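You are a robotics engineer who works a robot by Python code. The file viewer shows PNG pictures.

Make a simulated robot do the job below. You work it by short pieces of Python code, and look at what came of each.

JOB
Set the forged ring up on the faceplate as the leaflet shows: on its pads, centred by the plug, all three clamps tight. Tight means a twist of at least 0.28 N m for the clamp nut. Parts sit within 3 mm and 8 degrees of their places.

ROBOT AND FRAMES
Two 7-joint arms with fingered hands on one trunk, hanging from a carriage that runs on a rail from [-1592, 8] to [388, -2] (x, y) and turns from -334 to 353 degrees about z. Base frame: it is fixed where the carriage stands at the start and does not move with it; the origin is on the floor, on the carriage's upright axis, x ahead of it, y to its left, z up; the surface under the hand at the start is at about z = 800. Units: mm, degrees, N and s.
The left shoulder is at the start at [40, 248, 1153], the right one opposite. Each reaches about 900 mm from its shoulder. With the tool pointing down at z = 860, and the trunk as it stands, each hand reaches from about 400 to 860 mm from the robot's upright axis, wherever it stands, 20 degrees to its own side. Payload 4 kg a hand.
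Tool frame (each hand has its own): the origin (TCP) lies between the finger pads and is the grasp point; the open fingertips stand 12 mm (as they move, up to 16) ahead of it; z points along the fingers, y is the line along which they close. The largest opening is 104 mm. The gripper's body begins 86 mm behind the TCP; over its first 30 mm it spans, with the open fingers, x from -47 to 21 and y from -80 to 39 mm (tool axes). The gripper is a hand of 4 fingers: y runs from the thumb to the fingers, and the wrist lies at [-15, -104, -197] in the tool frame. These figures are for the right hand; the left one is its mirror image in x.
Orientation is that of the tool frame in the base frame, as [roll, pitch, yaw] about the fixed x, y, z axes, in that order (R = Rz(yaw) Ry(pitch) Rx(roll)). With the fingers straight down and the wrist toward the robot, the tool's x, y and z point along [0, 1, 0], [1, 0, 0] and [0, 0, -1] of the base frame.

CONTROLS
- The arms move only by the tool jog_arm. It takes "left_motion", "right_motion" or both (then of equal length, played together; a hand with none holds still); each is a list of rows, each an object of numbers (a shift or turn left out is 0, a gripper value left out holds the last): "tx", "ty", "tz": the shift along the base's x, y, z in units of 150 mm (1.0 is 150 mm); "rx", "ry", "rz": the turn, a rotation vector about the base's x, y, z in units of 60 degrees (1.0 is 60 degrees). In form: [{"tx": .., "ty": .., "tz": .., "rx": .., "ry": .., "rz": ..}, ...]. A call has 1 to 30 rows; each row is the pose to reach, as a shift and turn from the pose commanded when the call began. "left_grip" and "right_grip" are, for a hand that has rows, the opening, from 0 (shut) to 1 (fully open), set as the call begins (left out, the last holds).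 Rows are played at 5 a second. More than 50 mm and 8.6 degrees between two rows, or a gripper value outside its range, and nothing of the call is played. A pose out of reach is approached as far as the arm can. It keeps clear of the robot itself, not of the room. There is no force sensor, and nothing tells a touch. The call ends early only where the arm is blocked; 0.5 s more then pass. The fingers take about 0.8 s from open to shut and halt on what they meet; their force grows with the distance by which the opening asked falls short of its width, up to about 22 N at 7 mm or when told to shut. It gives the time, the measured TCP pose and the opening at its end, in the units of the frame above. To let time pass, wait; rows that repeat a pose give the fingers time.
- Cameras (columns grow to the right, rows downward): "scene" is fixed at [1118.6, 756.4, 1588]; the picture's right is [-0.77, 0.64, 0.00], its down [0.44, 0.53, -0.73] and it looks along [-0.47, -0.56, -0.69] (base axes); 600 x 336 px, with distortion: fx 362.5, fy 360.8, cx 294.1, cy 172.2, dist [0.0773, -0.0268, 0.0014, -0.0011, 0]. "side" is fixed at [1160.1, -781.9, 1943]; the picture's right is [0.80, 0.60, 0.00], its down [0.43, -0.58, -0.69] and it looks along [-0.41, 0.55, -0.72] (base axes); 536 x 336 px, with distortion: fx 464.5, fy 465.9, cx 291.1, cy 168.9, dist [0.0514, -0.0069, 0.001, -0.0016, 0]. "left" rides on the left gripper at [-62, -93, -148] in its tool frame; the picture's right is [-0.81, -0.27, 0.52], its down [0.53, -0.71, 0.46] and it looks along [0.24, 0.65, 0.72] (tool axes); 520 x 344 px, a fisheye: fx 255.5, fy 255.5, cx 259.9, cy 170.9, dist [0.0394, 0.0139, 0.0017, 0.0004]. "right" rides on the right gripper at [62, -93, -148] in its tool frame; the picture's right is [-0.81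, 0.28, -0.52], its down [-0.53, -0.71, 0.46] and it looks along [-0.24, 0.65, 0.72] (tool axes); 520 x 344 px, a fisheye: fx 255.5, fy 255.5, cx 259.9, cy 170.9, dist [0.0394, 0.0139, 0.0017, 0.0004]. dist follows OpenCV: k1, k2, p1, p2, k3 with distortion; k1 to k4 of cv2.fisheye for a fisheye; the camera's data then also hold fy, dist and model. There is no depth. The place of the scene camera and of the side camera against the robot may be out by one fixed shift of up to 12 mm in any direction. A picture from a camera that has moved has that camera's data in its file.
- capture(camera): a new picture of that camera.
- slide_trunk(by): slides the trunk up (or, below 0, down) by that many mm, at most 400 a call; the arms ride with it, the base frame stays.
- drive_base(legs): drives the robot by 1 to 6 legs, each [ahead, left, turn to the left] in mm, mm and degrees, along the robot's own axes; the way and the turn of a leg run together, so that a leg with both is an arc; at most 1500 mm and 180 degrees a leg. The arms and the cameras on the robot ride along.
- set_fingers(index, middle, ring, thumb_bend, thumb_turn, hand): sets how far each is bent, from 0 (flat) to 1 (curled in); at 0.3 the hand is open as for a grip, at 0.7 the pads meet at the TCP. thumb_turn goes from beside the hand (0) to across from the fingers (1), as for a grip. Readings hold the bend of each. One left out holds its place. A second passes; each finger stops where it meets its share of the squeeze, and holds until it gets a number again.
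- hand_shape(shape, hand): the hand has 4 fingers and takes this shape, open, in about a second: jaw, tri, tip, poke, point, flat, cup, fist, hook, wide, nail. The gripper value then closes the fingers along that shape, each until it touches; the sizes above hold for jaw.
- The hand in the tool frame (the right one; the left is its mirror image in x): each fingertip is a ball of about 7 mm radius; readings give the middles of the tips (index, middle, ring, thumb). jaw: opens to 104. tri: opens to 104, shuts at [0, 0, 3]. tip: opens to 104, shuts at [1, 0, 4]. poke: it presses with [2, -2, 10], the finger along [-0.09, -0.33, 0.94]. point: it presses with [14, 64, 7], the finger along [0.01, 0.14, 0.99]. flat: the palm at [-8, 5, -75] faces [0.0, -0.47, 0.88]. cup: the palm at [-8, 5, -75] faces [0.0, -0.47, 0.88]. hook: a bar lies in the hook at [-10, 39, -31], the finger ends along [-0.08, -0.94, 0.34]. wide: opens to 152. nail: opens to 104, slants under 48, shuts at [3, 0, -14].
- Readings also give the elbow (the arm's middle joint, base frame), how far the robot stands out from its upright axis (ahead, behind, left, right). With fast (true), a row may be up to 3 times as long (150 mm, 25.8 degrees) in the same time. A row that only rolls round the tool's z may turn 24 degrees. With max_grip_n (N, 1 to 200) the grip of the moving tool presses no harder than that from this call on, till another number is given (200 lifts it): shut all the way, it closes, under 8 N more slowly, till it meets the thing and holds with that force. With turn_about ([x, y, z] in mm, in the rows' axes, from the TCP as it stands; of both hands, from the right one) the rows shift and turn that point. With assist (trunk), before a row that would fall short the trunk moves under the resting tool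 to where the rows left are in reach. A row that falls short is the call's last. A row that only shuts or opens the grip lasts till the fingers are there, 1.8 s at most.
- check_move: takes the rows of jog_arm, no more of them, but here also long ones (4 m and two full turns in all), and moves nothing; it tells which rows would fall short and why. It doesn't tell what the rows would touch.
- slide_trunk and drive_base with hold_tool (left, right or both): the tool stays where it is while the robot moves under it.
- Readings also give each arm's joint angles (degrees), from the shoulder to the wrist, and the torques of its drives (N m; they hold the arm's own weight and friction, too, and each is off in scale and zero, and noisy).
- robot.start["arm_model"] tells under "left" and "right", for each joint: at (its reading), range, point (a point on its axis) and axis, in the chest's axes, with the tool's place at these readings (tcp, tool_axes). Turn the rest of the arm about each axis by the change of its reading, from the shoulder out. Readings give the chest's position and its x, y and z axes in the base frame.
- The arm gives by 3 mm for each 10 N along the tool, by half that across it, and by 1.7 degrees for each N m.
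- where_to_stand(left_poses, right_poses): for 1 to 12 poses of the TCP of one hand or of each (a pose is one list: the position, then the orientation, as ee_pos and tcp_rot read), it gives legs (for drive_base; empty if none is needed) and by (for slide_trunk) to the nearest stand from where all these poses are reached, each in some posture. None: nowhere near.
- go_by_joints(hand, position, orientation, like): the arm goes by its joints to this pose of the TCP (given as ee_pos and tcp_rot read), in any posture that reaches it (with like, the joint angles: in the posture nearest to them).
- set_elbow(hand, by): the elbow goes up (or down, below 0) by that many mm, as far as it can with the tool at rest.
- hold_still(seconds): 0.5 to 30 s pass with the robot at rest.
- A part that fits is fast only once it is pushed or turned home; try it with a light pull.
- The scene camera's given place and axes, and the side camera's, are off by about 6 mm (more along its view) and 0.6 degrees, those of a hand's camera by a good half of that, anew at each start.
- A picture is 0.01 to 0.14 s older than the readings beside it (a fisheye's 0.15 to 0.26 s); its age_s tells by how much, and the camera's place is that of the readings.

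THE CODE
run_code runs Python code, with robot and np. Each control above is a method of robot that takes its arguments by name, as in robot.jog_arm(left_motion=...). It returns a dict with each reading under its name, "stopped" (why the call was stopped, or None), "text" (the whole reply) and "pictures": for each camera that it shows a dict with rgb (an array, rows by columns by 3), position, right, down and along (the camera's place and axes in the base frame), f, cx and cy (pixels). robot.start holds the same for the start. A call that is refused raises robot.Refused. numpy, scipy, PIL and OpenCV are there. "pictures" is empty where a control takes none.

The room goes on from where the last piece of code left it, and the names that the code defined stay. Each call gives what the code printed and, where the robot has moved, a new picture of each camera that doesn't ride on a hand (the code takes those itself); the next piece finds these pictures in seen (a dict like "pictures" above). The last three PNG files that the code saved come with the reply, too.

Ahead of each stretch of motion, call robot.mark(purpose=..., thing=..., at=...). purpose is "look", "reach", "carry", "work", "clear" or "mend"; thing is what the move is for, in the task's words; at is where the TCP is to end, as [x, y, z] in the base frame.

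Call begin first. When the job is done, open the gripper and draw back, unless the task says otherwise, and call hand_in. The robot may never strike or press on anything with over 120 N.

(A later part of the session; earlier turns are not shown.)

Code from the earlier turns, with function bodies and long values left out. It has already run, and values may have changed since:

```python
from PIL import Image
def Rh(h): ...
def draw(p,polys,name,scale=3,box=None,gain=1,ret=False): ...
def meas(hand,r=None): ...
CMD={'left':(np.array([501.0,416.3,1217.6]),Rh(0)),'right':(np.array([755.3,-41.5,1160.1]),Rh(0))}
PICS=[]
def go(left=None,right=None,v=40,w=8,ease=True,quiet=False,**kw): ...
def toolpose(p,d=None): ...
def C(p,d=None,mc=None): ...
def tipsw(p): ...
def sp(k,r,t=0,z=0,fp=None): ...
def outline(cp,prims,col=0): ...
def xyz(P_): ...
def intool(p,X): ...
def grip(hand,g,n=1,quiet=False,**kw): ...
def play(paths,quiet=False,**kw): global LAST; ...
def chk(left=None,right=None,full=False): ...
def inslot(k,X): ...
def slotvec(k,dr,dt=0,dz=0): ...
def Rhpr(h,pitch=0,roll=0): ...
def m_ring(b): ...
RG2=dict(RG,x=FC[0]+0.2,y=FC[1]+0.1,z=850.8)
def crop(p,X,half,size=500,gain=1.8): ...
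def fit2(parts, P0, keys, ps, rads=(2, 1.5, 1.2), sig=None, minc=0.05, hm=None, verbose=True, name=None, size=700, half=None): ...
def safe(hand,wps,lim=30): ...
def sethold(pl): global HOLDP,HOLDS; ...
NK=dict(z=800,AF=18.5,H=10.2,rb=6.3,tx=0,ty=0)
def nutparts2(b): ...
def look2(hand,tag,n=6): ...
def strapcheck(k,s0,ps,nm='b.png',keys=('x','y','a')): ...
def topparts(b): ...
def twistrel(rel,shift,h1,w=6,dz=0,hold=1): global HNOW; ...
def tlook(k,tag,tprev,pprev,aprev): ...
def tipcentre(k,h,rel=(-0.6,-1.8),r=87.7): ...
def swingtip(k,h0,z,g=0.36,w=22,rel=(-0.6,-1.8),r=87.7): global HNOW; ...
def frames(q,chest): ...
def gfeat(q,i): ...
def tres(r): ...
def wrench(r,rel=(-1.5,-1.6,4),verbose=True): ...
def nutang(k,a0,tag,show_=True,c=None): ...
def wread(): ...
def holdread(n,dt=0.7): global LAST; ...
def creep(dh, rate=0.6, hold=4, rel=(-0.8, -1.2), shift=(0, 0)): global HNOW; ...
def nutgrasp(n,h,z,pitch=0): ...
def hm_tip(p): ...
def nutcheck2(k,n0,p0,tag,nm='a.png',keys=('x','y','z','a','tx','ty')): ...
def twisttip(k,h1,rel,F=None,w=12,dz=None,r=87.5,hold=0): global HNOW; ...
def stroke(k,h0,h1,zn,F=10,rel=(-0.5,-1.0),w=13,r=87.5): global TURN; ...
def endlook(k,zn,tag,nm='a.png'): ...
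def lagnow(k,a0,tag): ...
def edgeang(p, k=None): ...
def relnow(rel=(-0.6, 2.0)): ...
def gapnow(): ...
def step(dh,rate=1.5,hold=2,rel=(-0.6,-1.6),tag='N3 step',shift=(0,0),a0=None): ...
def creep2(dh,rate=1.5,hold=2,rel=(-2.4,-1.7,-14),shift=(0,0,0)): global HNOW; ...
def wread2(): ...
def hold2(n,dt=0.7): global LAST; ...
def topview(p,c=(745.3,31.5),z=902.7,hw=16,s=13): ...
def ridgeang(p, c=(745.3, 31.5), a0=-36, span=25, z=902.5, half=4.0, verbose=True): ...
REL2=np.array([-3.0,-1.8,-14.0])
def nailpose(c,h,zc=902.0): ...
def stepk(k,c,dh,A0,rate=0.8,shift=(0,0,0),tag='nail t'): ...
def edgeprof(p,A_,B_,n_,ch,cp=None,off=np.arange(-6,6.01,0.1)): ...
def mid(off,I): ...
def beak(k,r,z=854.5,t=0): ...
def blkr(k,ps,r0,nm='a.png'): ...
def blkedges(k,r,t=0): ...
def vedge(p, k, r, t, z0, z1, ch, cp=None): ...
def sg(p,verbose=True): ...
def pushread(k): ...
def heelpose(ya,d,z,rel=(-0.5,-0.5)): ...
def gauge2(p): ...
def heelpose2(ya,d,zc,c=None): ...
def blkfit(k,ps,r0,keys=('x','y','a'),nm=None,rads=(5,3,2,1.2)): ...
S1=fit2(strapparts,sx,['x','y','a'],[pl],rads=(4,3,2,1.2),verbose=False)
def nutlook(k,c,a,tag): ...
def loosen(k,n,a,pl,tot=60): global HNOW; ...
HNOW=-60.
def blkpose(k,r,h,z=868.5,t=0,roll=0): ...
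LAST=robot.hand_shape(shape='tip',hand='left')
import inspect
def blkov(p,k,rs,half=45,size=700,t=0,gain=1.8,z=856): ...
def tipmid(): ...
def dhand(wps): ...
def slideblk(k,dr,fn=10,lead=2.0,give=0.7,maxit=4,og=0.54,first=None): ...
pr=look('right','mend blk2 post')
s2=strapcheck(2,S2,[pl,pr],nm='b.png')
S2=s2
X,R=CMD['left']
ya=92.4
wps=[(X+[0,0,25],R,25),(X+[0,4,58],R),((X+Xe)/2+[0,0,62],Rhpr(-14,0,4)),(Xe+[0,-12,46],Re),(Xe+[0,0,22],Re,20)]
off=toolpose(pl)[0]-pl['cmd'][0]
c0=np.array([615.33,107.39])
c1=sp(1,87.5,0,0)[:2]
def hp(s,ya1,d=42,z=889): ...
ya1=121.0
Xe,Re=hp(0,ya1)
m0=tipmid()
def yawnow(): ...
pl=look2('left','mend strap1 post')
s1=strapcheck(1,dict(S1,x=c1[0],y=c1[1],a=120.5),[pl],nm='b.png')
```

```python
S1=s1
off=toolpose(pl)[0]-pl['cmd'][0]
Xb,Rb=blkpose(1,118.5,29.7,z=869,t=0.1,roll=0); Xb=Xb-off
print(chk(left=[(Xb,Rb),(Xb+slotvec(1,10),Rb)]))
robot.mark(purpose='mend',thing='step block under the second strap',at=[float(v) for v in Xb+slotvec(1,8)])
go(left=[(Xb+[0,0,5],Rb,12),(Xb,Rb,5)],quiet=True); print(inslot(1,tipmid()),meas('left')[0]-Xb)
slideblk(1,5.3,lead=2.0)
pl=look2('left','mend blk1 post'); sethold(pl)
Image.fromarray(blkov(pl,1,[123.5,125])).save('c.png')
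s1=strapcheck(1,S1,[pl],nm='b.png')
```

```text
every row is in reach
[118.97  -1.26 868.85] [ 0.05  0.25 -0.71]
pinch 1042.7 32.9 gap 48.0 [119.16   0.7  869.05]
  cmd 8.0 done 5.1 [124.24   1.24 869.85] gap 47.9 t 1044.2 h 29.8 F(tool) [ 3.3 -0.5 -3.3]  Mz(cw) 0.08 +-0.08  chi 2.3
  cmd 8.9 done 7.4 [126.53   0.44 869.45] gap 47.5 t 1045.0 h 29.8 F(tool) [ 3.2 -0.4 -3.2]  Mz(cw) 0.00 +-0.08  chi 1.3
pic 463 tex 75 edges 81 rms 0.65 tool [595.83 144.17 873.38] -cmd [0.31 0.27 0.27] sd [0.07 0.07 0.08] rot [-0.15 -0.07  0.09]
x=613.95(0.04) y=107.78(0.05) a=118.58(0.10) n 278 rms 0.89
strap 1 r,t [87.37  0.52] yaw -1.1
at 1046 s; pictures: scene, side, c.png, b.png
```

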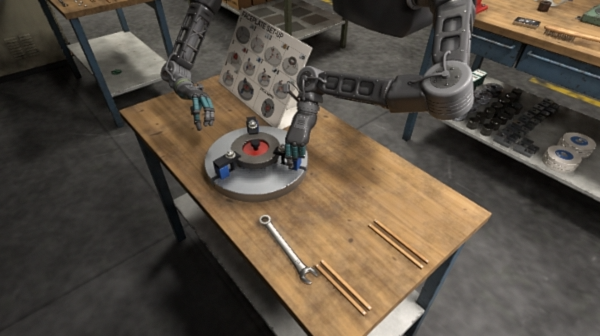

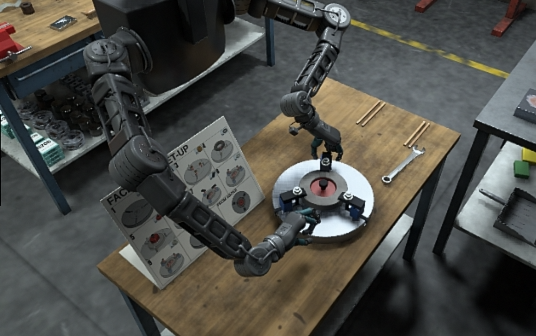

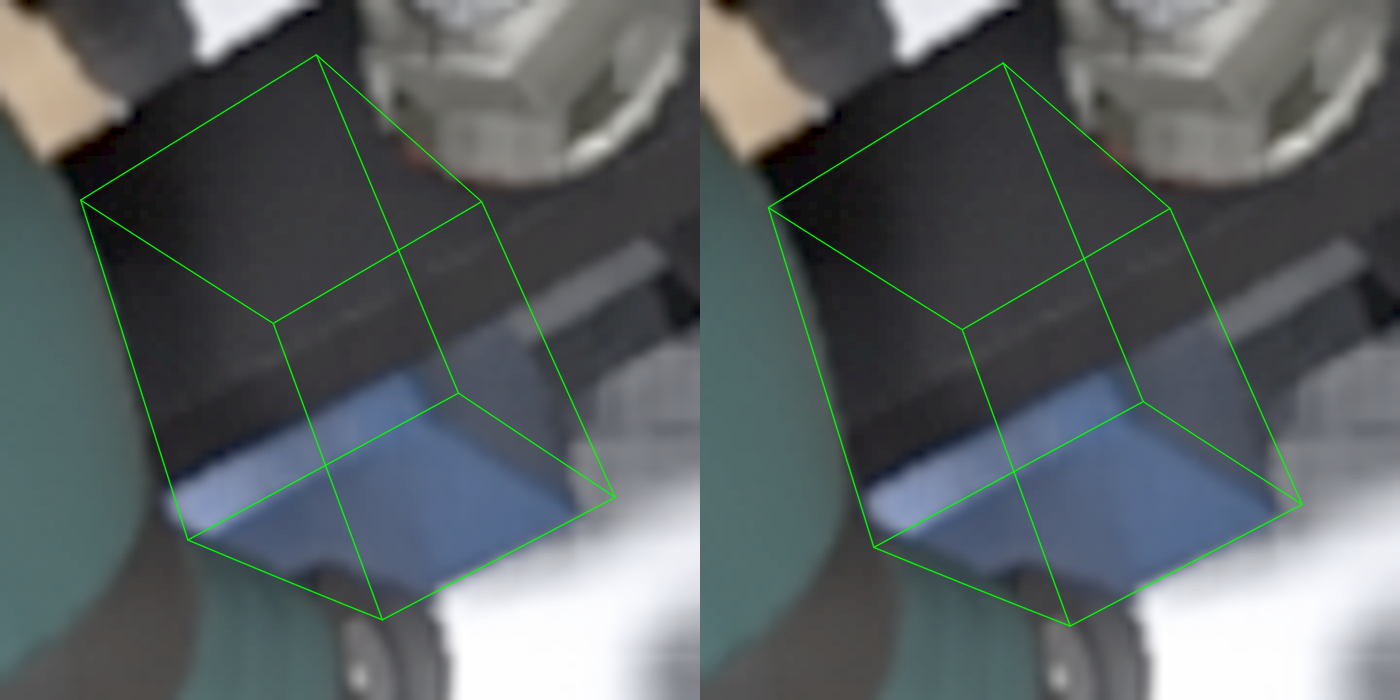

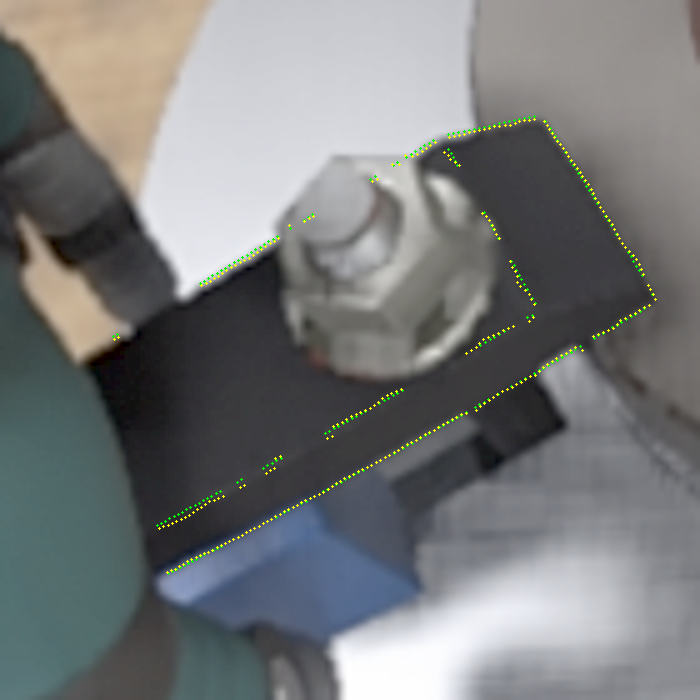

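```python
Image.fromarray(blkov(pl,1,[126.5,128])).save('c.png')
b1=blkfit(1,[pl],127.3,keys=('x','y'),nm='b.png',rads=(2,1.5,1.2))
print(inslot(1,tipmid()), meas('left')[0]-CMD['left'][0])
```

```text
block 1 r,t [127.04   0.2 ] yaw 0.0
[127.89  -0.99 870.25] [ 0.18 -0.2   1.19]
at 1046 s; pictures: c.png, b.png
```

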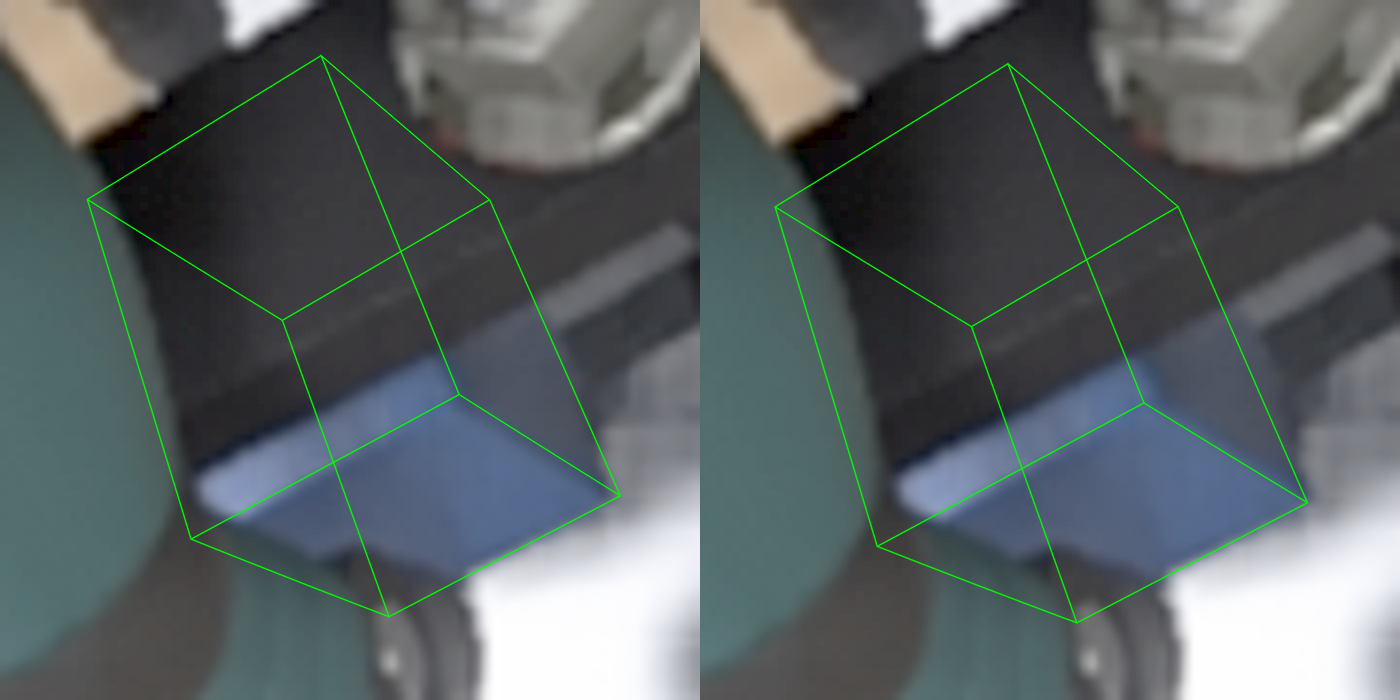

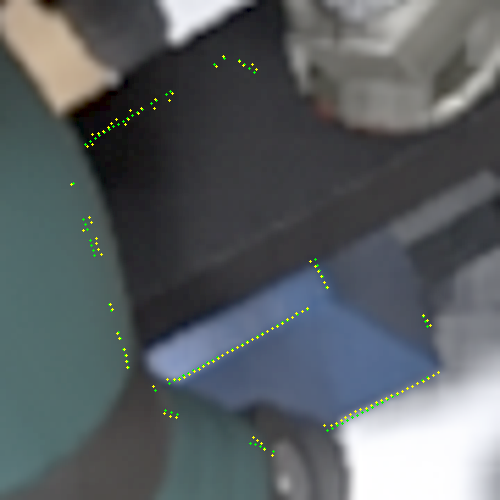

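```python
X,R=CMD['left']; u=-slotvec(1,1.0)
robot.mark(purpose='mend',thing='step block under the second strap',at=[float(v) for v in X+u*5])
grip('left',0.0,max_grip_n=10,quiet=True); m0=tipmid(); print('pinch',LAST['time_s'],'gap %.1f'%gapnow(),inslot(1,m0))
c=0
if 45<gapnow()<54:
    step=4.6
    for it in range(3):
        play({'left':[(X+u*(c+step*s),R) for s in (0.4,0.8,1,1,1)]},True); c+=step; done=(tipmid()-m0)@u
        print('cmd %.1f done %.1f'%(c,done),inslot(1,tipmid())); 
        step=3.1-done
        if step<0.6 or c>8: break
grip('left',0.54,n=2,max_grip_n=200,quiet=True)
pl=look2('left','mend blk1 post2'); sethold(pl)
Image.fromarray(blkov(pl,1,[123.5,125])).save('c.png')
s1=strapcheck(1,S1,[pl],nm=None)
```

```text
pinch 1048.3 gap 48.9 [127.94   0.9  870.94]
cmd 4.6 done 1.3 [126.68   1.24 869.65]
cmd 6.4 done 2.7 [125.26   1.37 869.85]
pic 464 tex 70 edges 65 rms 0.63 tool [598.25 137.61 872.09] -cmd [-0.46 -0.7  -1.02] sd [0.07 0.08 0.07] rot [-0.17 -0.04  0.08]
x=614.08(0.05) y=107.66(0.05) a=118.28(0.12) n 242 rms 0.86
strap 1 r,t [87.2   0.47] yaw -1.4
at 1052 s; pictures: scene, side, c.png
```

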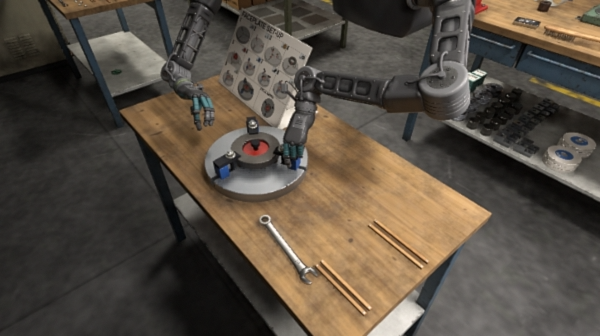

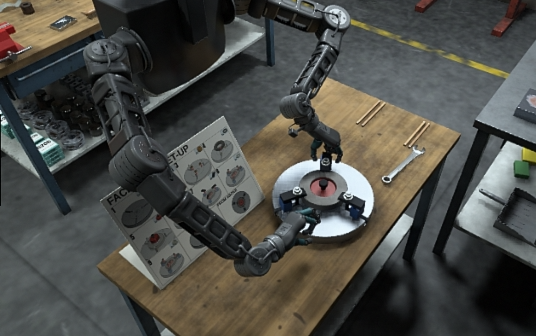

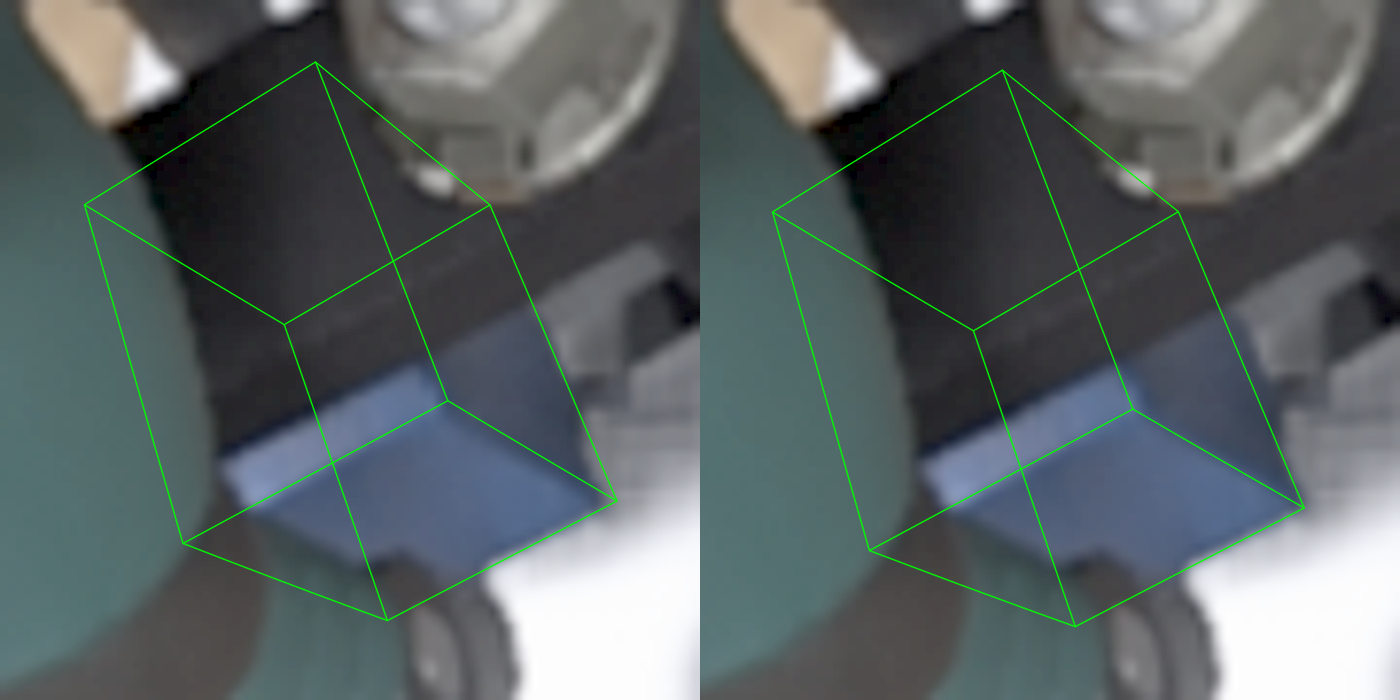

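```python
S1=s1
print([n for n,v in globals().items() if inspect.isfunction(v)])
n,o=None,None
n=fit2(nutparts2,dict(NK,x=614.2,y=108.6,z=892.9,a=45),['x','y','a'],[pl],hm=hm_tip,rads=(3,2,1.5,1.2),sig=dict(x=1.5,y=1.5,a=25),name='b.png',size=500); print('nut r,t',inslot(1,xyz(n))[:2])
o=ridgeang(pl,c=(n['x'],n['y']),a0=40,span=30)
o=ridgeang(PICS[461],c=(n['x'],n['y']),a0=30,span=30)
cp=C(pl)
draw(cp,outline(cp,m_ring(dict(RG2,tx=0,ty=0,a=0))),'a.png',scale=3,gain=1.3)
Image.fromarray(np.hstack([topview(PICS[461],(n['x'],n['y'])),topview(pl,(n['x'],n['y']))])).save('c.png')
```

```text
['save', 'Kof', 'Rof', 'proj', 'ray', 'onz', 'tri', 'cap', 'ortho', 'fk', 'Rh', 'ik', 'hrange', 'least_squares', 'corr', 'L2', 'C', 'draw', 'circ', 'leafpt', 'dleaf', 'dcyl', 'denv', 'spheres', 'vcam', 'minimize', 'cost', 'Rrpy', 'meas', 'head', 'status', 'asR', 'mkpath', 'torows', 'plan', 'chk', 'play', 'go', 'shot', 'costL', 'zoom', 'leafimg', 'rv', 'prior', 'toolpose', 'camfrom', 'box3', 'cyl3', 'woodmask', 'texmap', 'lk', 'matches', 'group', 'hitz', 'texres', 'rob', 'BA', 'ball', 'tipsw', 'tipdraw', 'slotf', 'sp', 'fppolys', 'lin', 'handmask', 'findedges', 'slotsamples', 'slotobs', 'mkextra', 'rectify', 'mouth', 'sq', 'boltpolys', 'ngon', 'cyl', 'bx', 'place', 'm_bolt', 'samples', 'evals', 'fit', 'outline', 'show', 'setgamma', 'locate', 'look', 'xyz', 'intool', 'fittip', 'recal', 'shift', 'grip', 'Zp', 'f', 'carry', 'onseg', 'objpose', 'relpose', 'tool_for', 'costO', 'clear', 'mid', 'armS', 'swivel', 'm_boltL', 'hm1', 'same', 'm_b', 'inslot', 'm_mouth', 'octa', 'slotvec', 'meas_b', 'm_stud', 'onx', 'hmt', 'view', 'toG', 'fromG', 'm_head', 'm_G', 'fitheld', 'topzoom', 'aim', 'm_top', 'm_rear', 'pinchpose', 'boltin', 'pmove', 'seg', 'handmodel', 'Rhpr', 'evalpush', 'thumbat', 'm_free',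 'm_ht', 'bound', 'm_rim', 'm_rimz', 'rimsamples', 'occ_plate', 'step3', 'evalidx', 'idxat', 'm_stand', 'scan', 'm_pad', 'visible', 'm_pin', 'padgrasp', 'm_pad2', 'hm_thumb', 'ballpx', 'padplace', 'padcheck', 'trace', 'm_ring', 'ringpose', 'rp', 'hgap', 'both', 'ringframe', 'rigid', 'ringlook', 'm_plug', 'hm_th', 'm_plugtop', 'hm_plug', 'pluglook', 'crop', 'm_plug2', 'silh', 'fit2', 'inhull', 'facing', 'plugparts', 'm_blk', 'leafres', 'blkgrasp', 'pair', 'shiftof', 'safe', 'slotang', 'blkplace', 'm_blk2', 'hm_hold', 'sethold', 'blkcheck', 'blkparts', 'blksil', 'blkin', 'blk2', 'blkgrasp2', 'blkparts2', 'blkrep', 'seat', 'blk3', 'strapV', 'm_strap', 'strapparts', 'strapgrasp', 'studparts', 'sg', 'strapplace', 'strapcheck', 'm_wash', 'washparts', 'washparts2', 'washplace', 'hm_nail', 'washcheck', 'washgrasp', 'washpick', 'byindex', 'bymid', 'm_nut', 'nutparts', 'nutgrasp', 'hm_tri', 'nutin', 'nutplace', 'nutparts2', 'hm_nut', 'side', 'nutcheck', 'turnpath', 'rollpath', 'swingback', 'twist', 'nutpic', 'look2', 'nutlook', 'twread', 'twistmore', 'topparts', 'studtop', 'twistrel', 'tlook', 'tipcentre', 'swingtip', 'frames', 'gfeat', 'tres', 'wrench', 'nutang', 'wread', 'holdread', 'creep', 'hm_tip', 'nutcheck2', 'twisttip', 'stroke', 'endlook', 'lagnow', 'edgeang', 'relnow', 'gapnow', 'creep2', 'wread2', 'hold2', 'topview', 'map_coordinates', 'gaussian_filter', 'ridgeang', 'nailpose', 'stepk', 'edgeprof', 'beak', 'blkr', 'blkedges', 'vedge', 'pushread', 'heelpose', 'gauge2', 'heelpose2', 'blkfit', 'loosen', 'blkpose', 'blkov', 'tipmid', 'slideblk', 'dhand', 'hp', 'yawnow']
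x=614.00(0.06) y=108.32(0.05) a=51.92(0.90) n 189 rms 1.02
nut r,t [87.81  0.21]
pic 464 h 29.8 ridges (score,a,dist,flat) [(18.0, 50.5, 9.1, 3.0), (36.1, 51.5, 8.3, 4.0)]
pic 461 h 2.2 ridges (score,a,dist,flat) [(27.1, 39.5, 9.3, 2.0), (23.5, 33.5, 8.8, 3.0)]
at 1052 s; pictures: b.png, a.png, c.png
```

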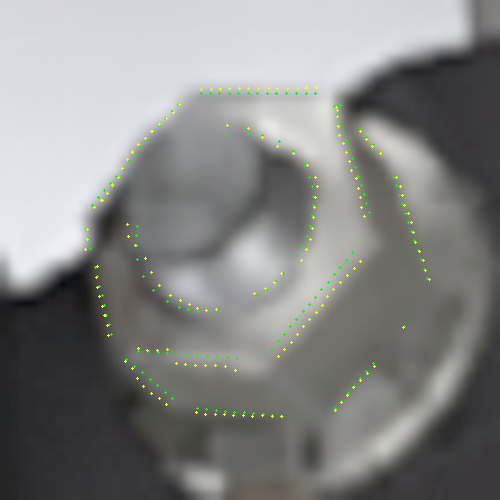

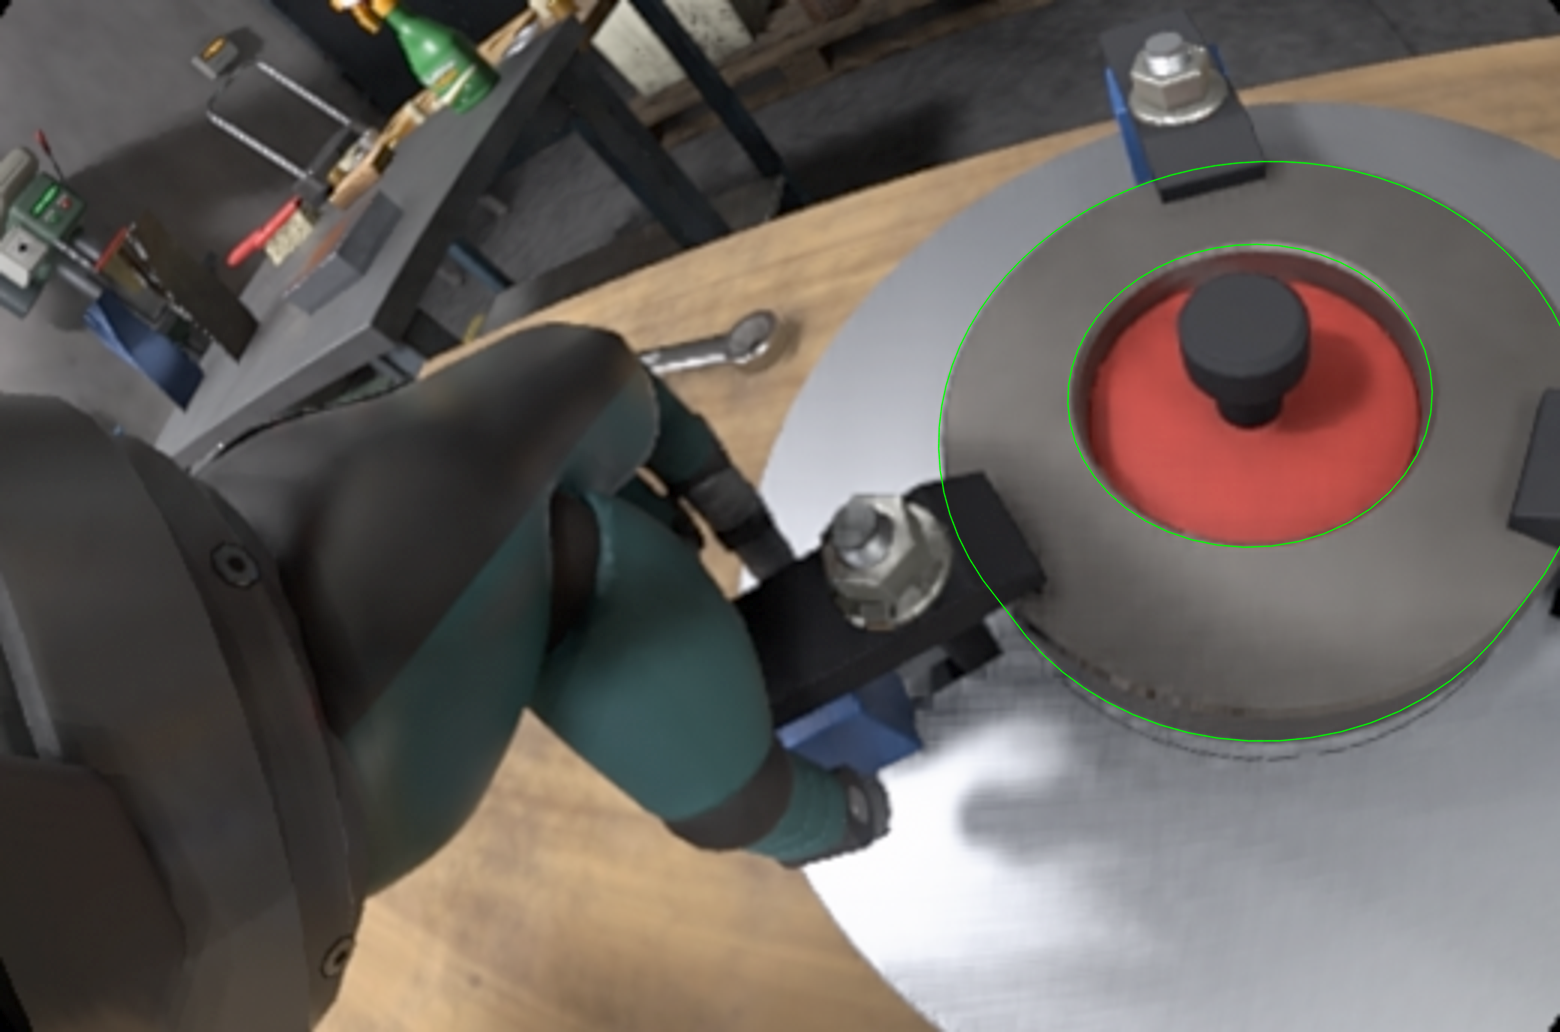

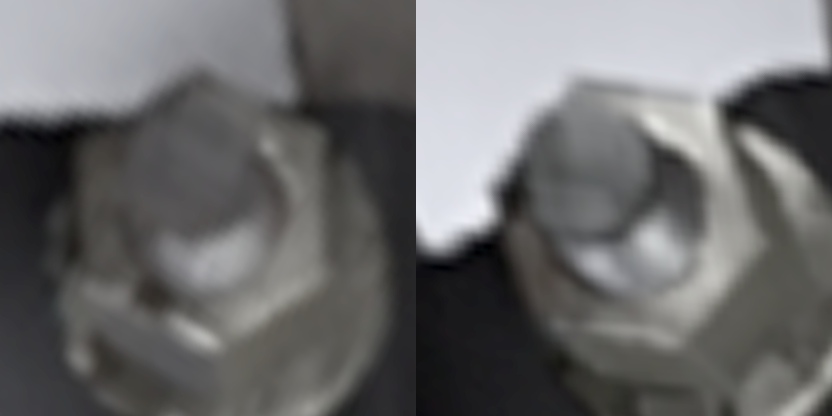

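```python
X,R=CMD['left']; cN=(n['x'],n['y']); aN=-8.5
Xn,Rn=nailpose(cN,aN,zc=901.9)
wps=[(X+[0,0,22],R,20),((X+Xn)/2*[1,1,0]+[0,0,915],Rhpr(12,2,0)),(Xn+[0,0,28],Rn)]
print(safe('left',wps+[(Xn,Rn),nailpose(cN,-50),nailpose(cN,-100)]))
robot.mark(purpose='reach',thing='nut of the second clamp',at=[float(v) for v in Xn])
go(left=wps,v=25,w=7,quiet=True)
LAST=robot.hand_shape(shape='nail',hand='left')
go(left=[(Xn+[0,0,16],Rn,4)],left_grip=0.33,max_grip_n=200)
n,pl,o=nutlook(1,cN,aN,'retight1 hover')
print(intool(pl,np.array([n['x'],n['y'],902])), pl['tips'][[0,3]])
Image.fromarray(np.array(Image.fromarray(pl['rgb']).resize((1040,688),Image.BICUBIC))).save('a.png')
```

```text
146.919034784756
t 1057.1 left [615.7 110.2 904.9] h -8.4 open 33.3 err [-1.49 -0.67  0.84] [-0.1   0.01  0.1 ] 
     q [74.2, 47.1, -101.1, 119.7, 26.9, -65.1, 82.4] elb [391.5, 464.9, 1189.9] chest [121.9, -1.3, 1260.6] 
     tips [[-2.0, 23.5, -14.1], [9.4, -4.7, -46.8], [24.8, -7.2, -56.1], [-1.6, -25.4, -14.9]] turn [50.0, -110.0]
pic 465 tex 80 edges 81 rms 0.65 tool [616.16 110.   904.13] -cmd [-1.03 -0.88  0.07] sd [0.07 0.1  0.09] rot [-0.05  0.1   0.15]
x=613.84(0.07) y=108.52(0.08) a=-8.87(1.24) n 124 rms 0.91
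nut r,t [88.07  0.26]
pic 465 h -8.3 ridges (score,a,dist,flat) [(22.6, -3.0, 9.2, 3.0), (16.6, -13.0, 8.9, 4.0)]
[-1.8  -2.23  1.99] [[ -2.   23.5 -14.1]
 [ -1.6 -25.4 -14.9]]
at 1057 s; pictures: scene, side, b.png, a.png
```

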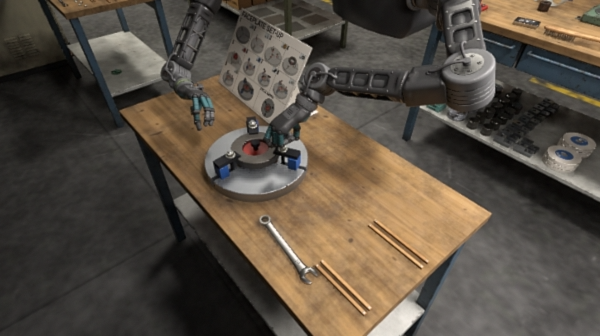

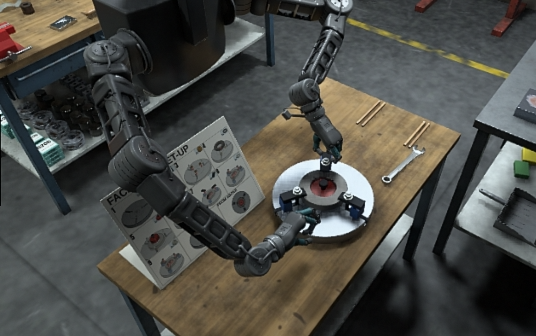

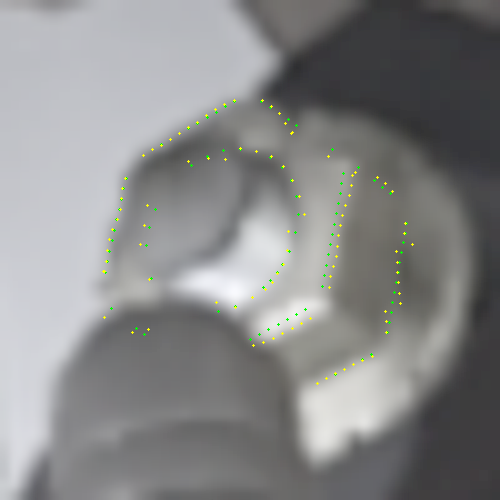

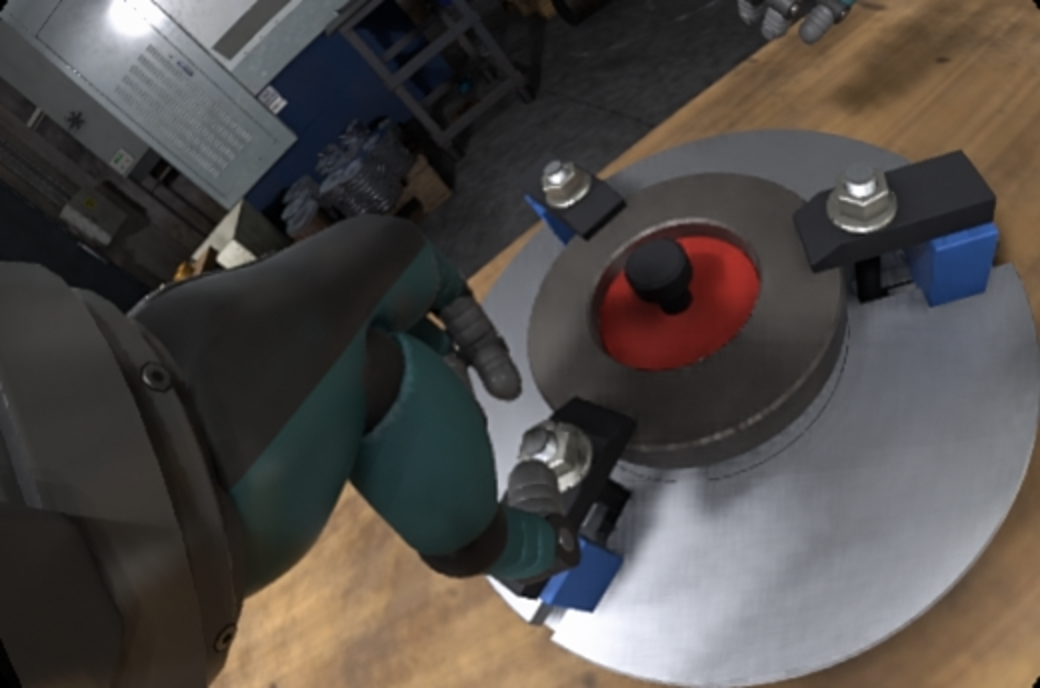

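```python
def grabnut(c,a,pl,zc=901.9):
    global HNOW
    off=toolpose(pl)[0]-pl['cmd'][0]; HNOW=a
    Xn,Rn=nailpose(c,a,zc=zc); Xn=Xn-off
    go(left=[(Xn+[0,0,6],Rn,8),(Xn,Rn,4)],quiet=True)
    grip('left',0,max_grip_n=10,quiet=True); wread2()
    ok=28<gapnow()<33
    if ok: play({'left':[CMD['left']]*2},True,left_grip=0,max_grip_n=200)
    return ok
cN=(613.9,108.4); aN=-8.7; ims=[]
robot.mark(purpose='work',thing='nut of the second clamp',at=[float(v) for v in nailpose(cN,aN-80)[0]])
if grabnut(cN,aN,pl):
    creep2(-30,rate=3,hold=1,rel=REL2)
    if gapnow()>27: pl,o=stepk(1,cN,-22,aN-50,rate=1.8,tag='retight1')
Image.fromarray(np.hstack(ims)).save('a.png')
Image.fromarray(crop(pl,(cN[0],cN[1],900),50,800)).save('b.png')
print(HNOW)
```

```text
herr -0.10 perr [-1.2 -1.8  0.6] tips [[-2.5, 13.0, -13.0], [-2.0, -16.5, -14.9]] gap 29.5 12.9  t 1060.6 h -8.8 F(tool) [-0.2  0.5  1.5]  Mz(cw) 0.06 +-0.09  chi 2.0
herr -0.00 perr [-0.3 -0.5 -0.6] tips [[-3.3, 13.6, -11.8], [-4.2, -17.0, -14.0]] gap 30.6 11.3  t 1063.5 h -38.7 F(tool) [-0.1  1.3  0.7]  Mz(cw) 0.04 +-0.09  chi 2.2
herr  0.00 perr [ 0.3 -0.9  0.8] tips [[-3.0, 12.8, -12.9], [-3.1, -15.9, -14.5]] gap 28.7 11.2  t 1066.7 h -60.7 F(tool) [0.4 2.5 2.3]  Mz(cw) 0.13 +-0.11  chi 1.0
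pic 466 tex 94 edges 83 rms 0.67 tool [618.96 109.04 888.27] -cmd [0.06 0.71 0.29] sd [0.08 0.06 0.06] rot [ 0.22 -0.14  0.16]
pic 466 h -60.6 ridges (score,a,dist,flat) [(17.0, -48.69999999999999, 9.6, 3.0), (32.3, -58.19999999999999, 9.1, 4.0)]
   nut in tool [ -4.67  -1.04 -13.15]
-60.7
at 1067 s; pictures: scene, side, a.png, b.png
```

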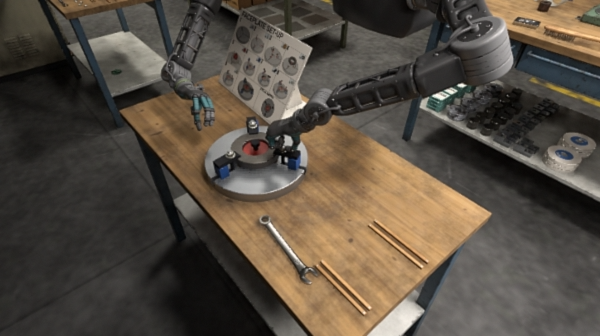

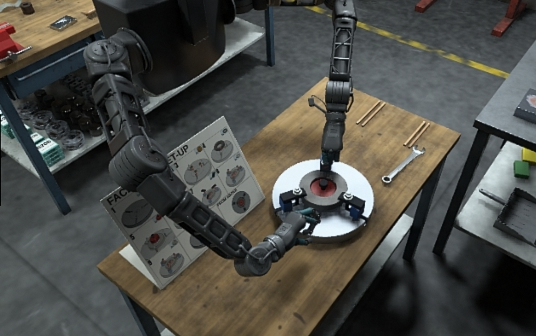

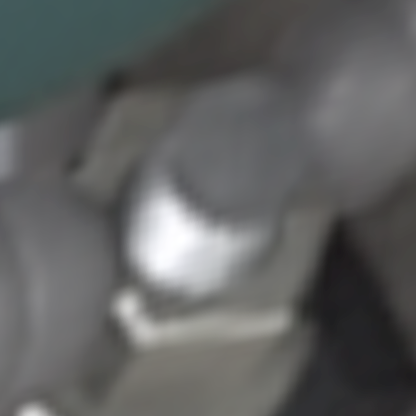

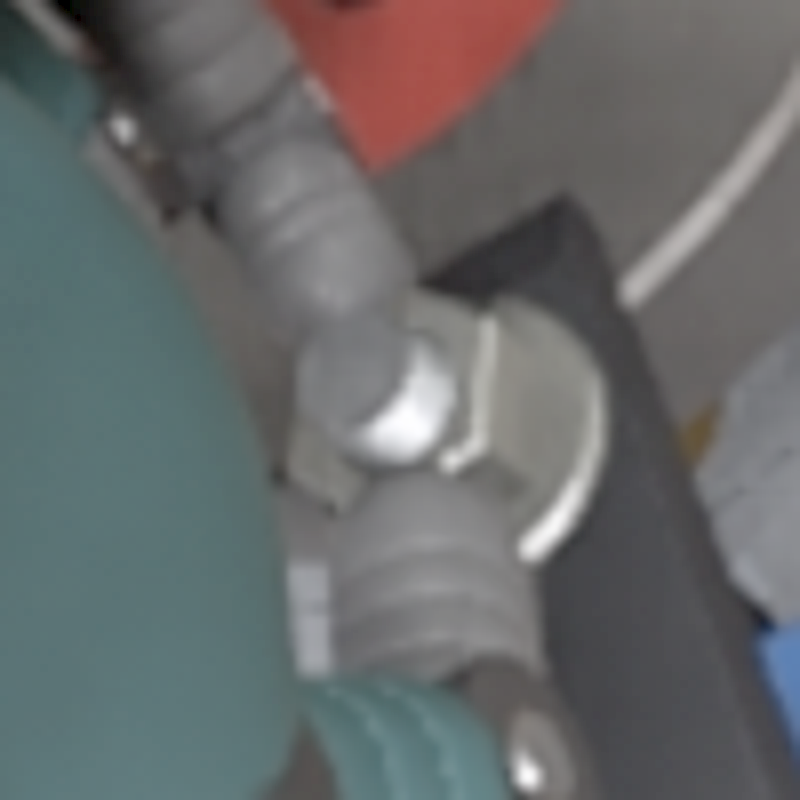

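```python
pl,o=stepk(1,cN,-17,-72,rate=1.0,tag='retight1')
Image.fromarray(np.hstack(ims)).save('a.png')
Image.fromarray(crop(pl,(cN[0],cN[1],900),50,800)).save('b.png')
print(HNOW)
```

```text
herr  0.60 perr [-1.1 -2.2  0. ] tips [[-3.0, 12.8, -12.9], [-0.2, -15.9, -13.4]] gap 28.7 11.2  t 1070.8 h -77.1 F(tool) [-1.1  0.5  3. ]  Mz(cw) 0.27 +-0.10  chi 1.2
pic 467 tex 109 edges 88 rms 0.63 tool [618.59 107.73 888.04] -cmd [0.14 0.52 0.05] sd [0.06 0.07 0.05] rot [0.31 0.05 0.59]
pic 467 h -77.1 ridges (score,a,dist,flat) [(22.3, -64.5, 9.7, 3.0), (51.1, -66.5, 8.9, 4.0)]
   nut in tool [ -4.42  -0.85 -13.34]
-77.7
at 1071 s; pictures: scene, side, a.png, b.png
```

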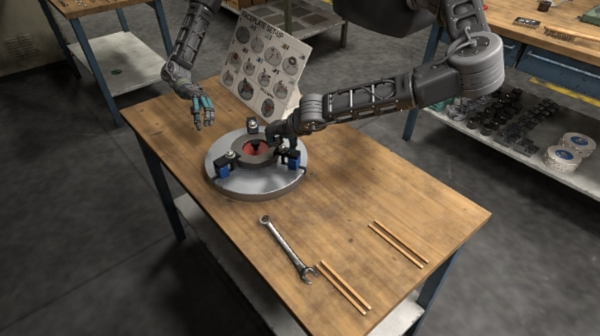

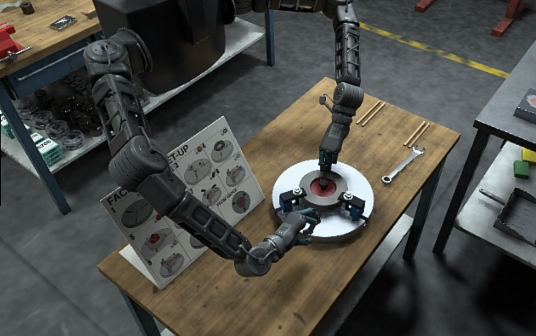

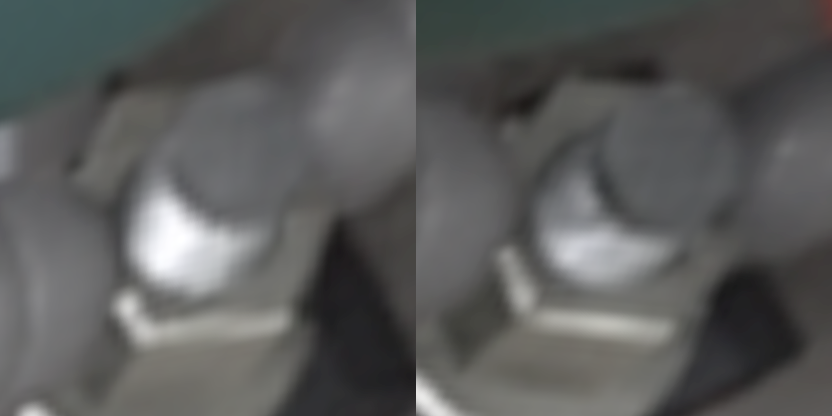

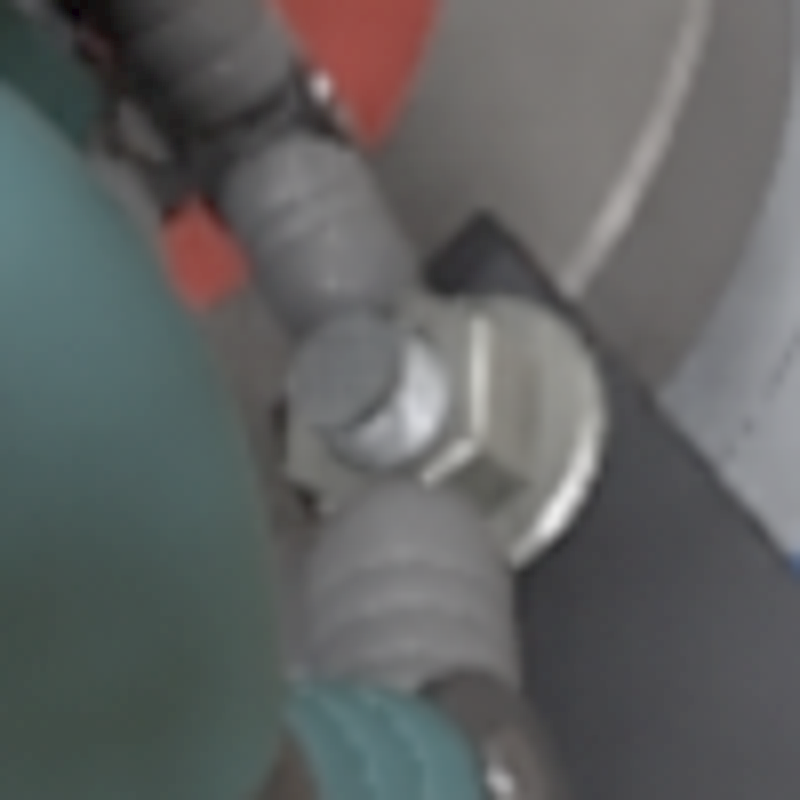

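```python
pl,o=stepk(1,cN,-8,-70,rate=0.7,tag='retight1')
sethold(pl); s1=strapcheck(1,S1,[pl],nm='c.png')
Image.fromarray(np.hstack(ims)).save('a.png')
Image.fromarray(crop(pl,(cN[0],cN[1],900),50,800)).save('b.png')
print(HNOW)
```

```text
herr  0.40 perr [-0.8 -2.  -0.2] tips [[-2.8, 12.9, -11.2], [-2.0, -17.3, -13.6]] gap 30.2 11.2  t 1073.9 h -85.3 F(tool) [-3.6  1.  -0.2]  Mz(cw) 0.33 +-0.09  chi 0.7
pic 468 tex 121 edges 77 rms 0.59 tool [618.76 107.29 888.1 ] -cmd [0.63 0.55 0.11] sd [0.05 0.08 0.09] rot [ 0.17 -0.08  0.43]
pic 468 h -85.3 ridges (score,a,dist,flat) [(27.7, -65.5, 10.0, 3.0), (31.0, -71.5, 9.2, 4.0)]
   nut in tool [ -4.73  -0.62 -13.28]
x=613.89(0.06) y=108.03(0.06) a=117.99(0.11) n 218 rms 0.87
strap 1 r,t [87.62  0.45] yaw -1.7
-85.7
at 1074 s; pictures: scene, side, c.png, a.png, b.png
```

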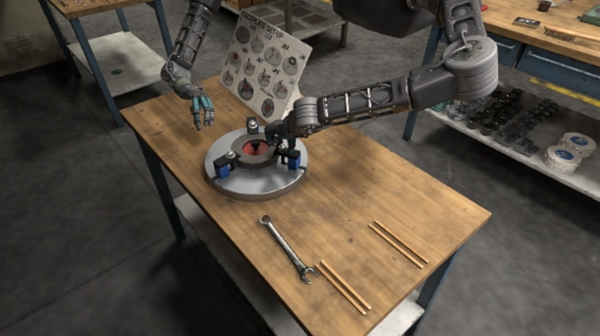

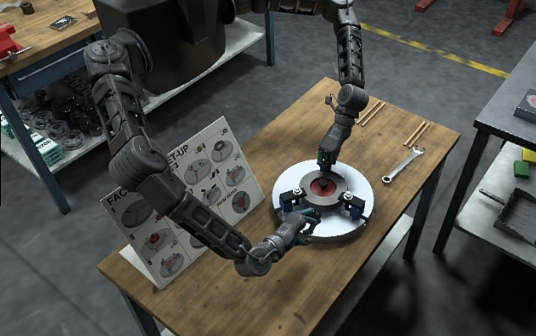

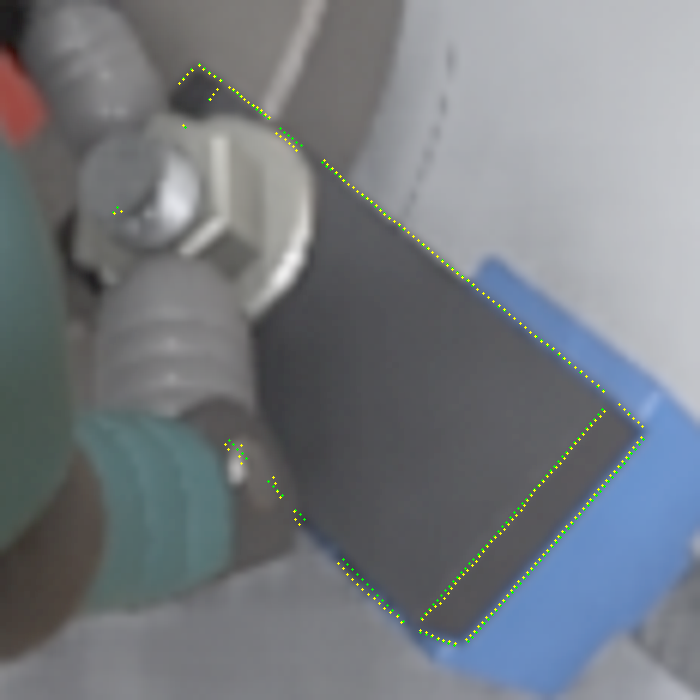

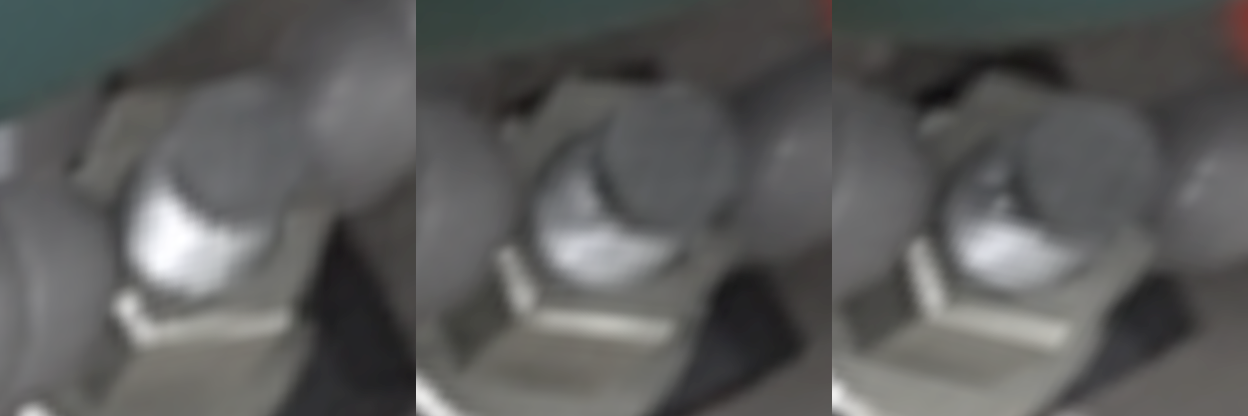

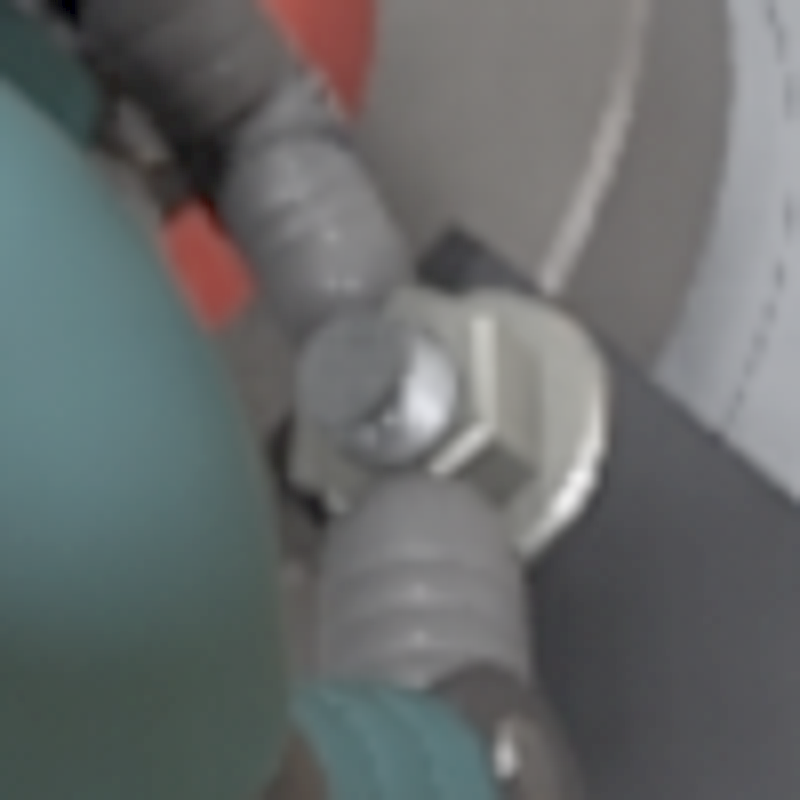

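```python
pl,o=stepk(1,cN,-5,-73,rate=0.5,tag='retight1')
Image.fromarray(np.hstack(ims[-3:])).save('a.png')
Image.fromarray(crop(pl,(cN[0],cN[1],900),50,800)).save('b.png')
print(HNOW)
```

```text
herr  0.50 perr [ 2.4 -0.7 -1. ] tips [[-2.8, 12.9, -11.2], [-1.2, -15.0, -13.7]] gap 27.9 10.9  t 1076.6 h -90.2 F(tool) [-5.6 -0.   0.6]  Mz(cw) 0.31 +-0.09  chi 1.3
pic 469 tex 127 edges 78 rms 0.58 tool [619.47 106.94 888.26] -cmd [1.58 0.47 0.27] sd [0.05 0.08 0.11] rot [-0.09 -0.17  0.53]
pic 469 h -90.2 ridges (score,a,dist,flat) [(57.3, -69.5, 9.8, 3.0), (54.1, -73.0, 9.2, 4.0)]
   nut in tool [ -5.54  -0.51 -13.13]
-90.7
at 1077 s; pictures: scene, side, a.png, b.png
```

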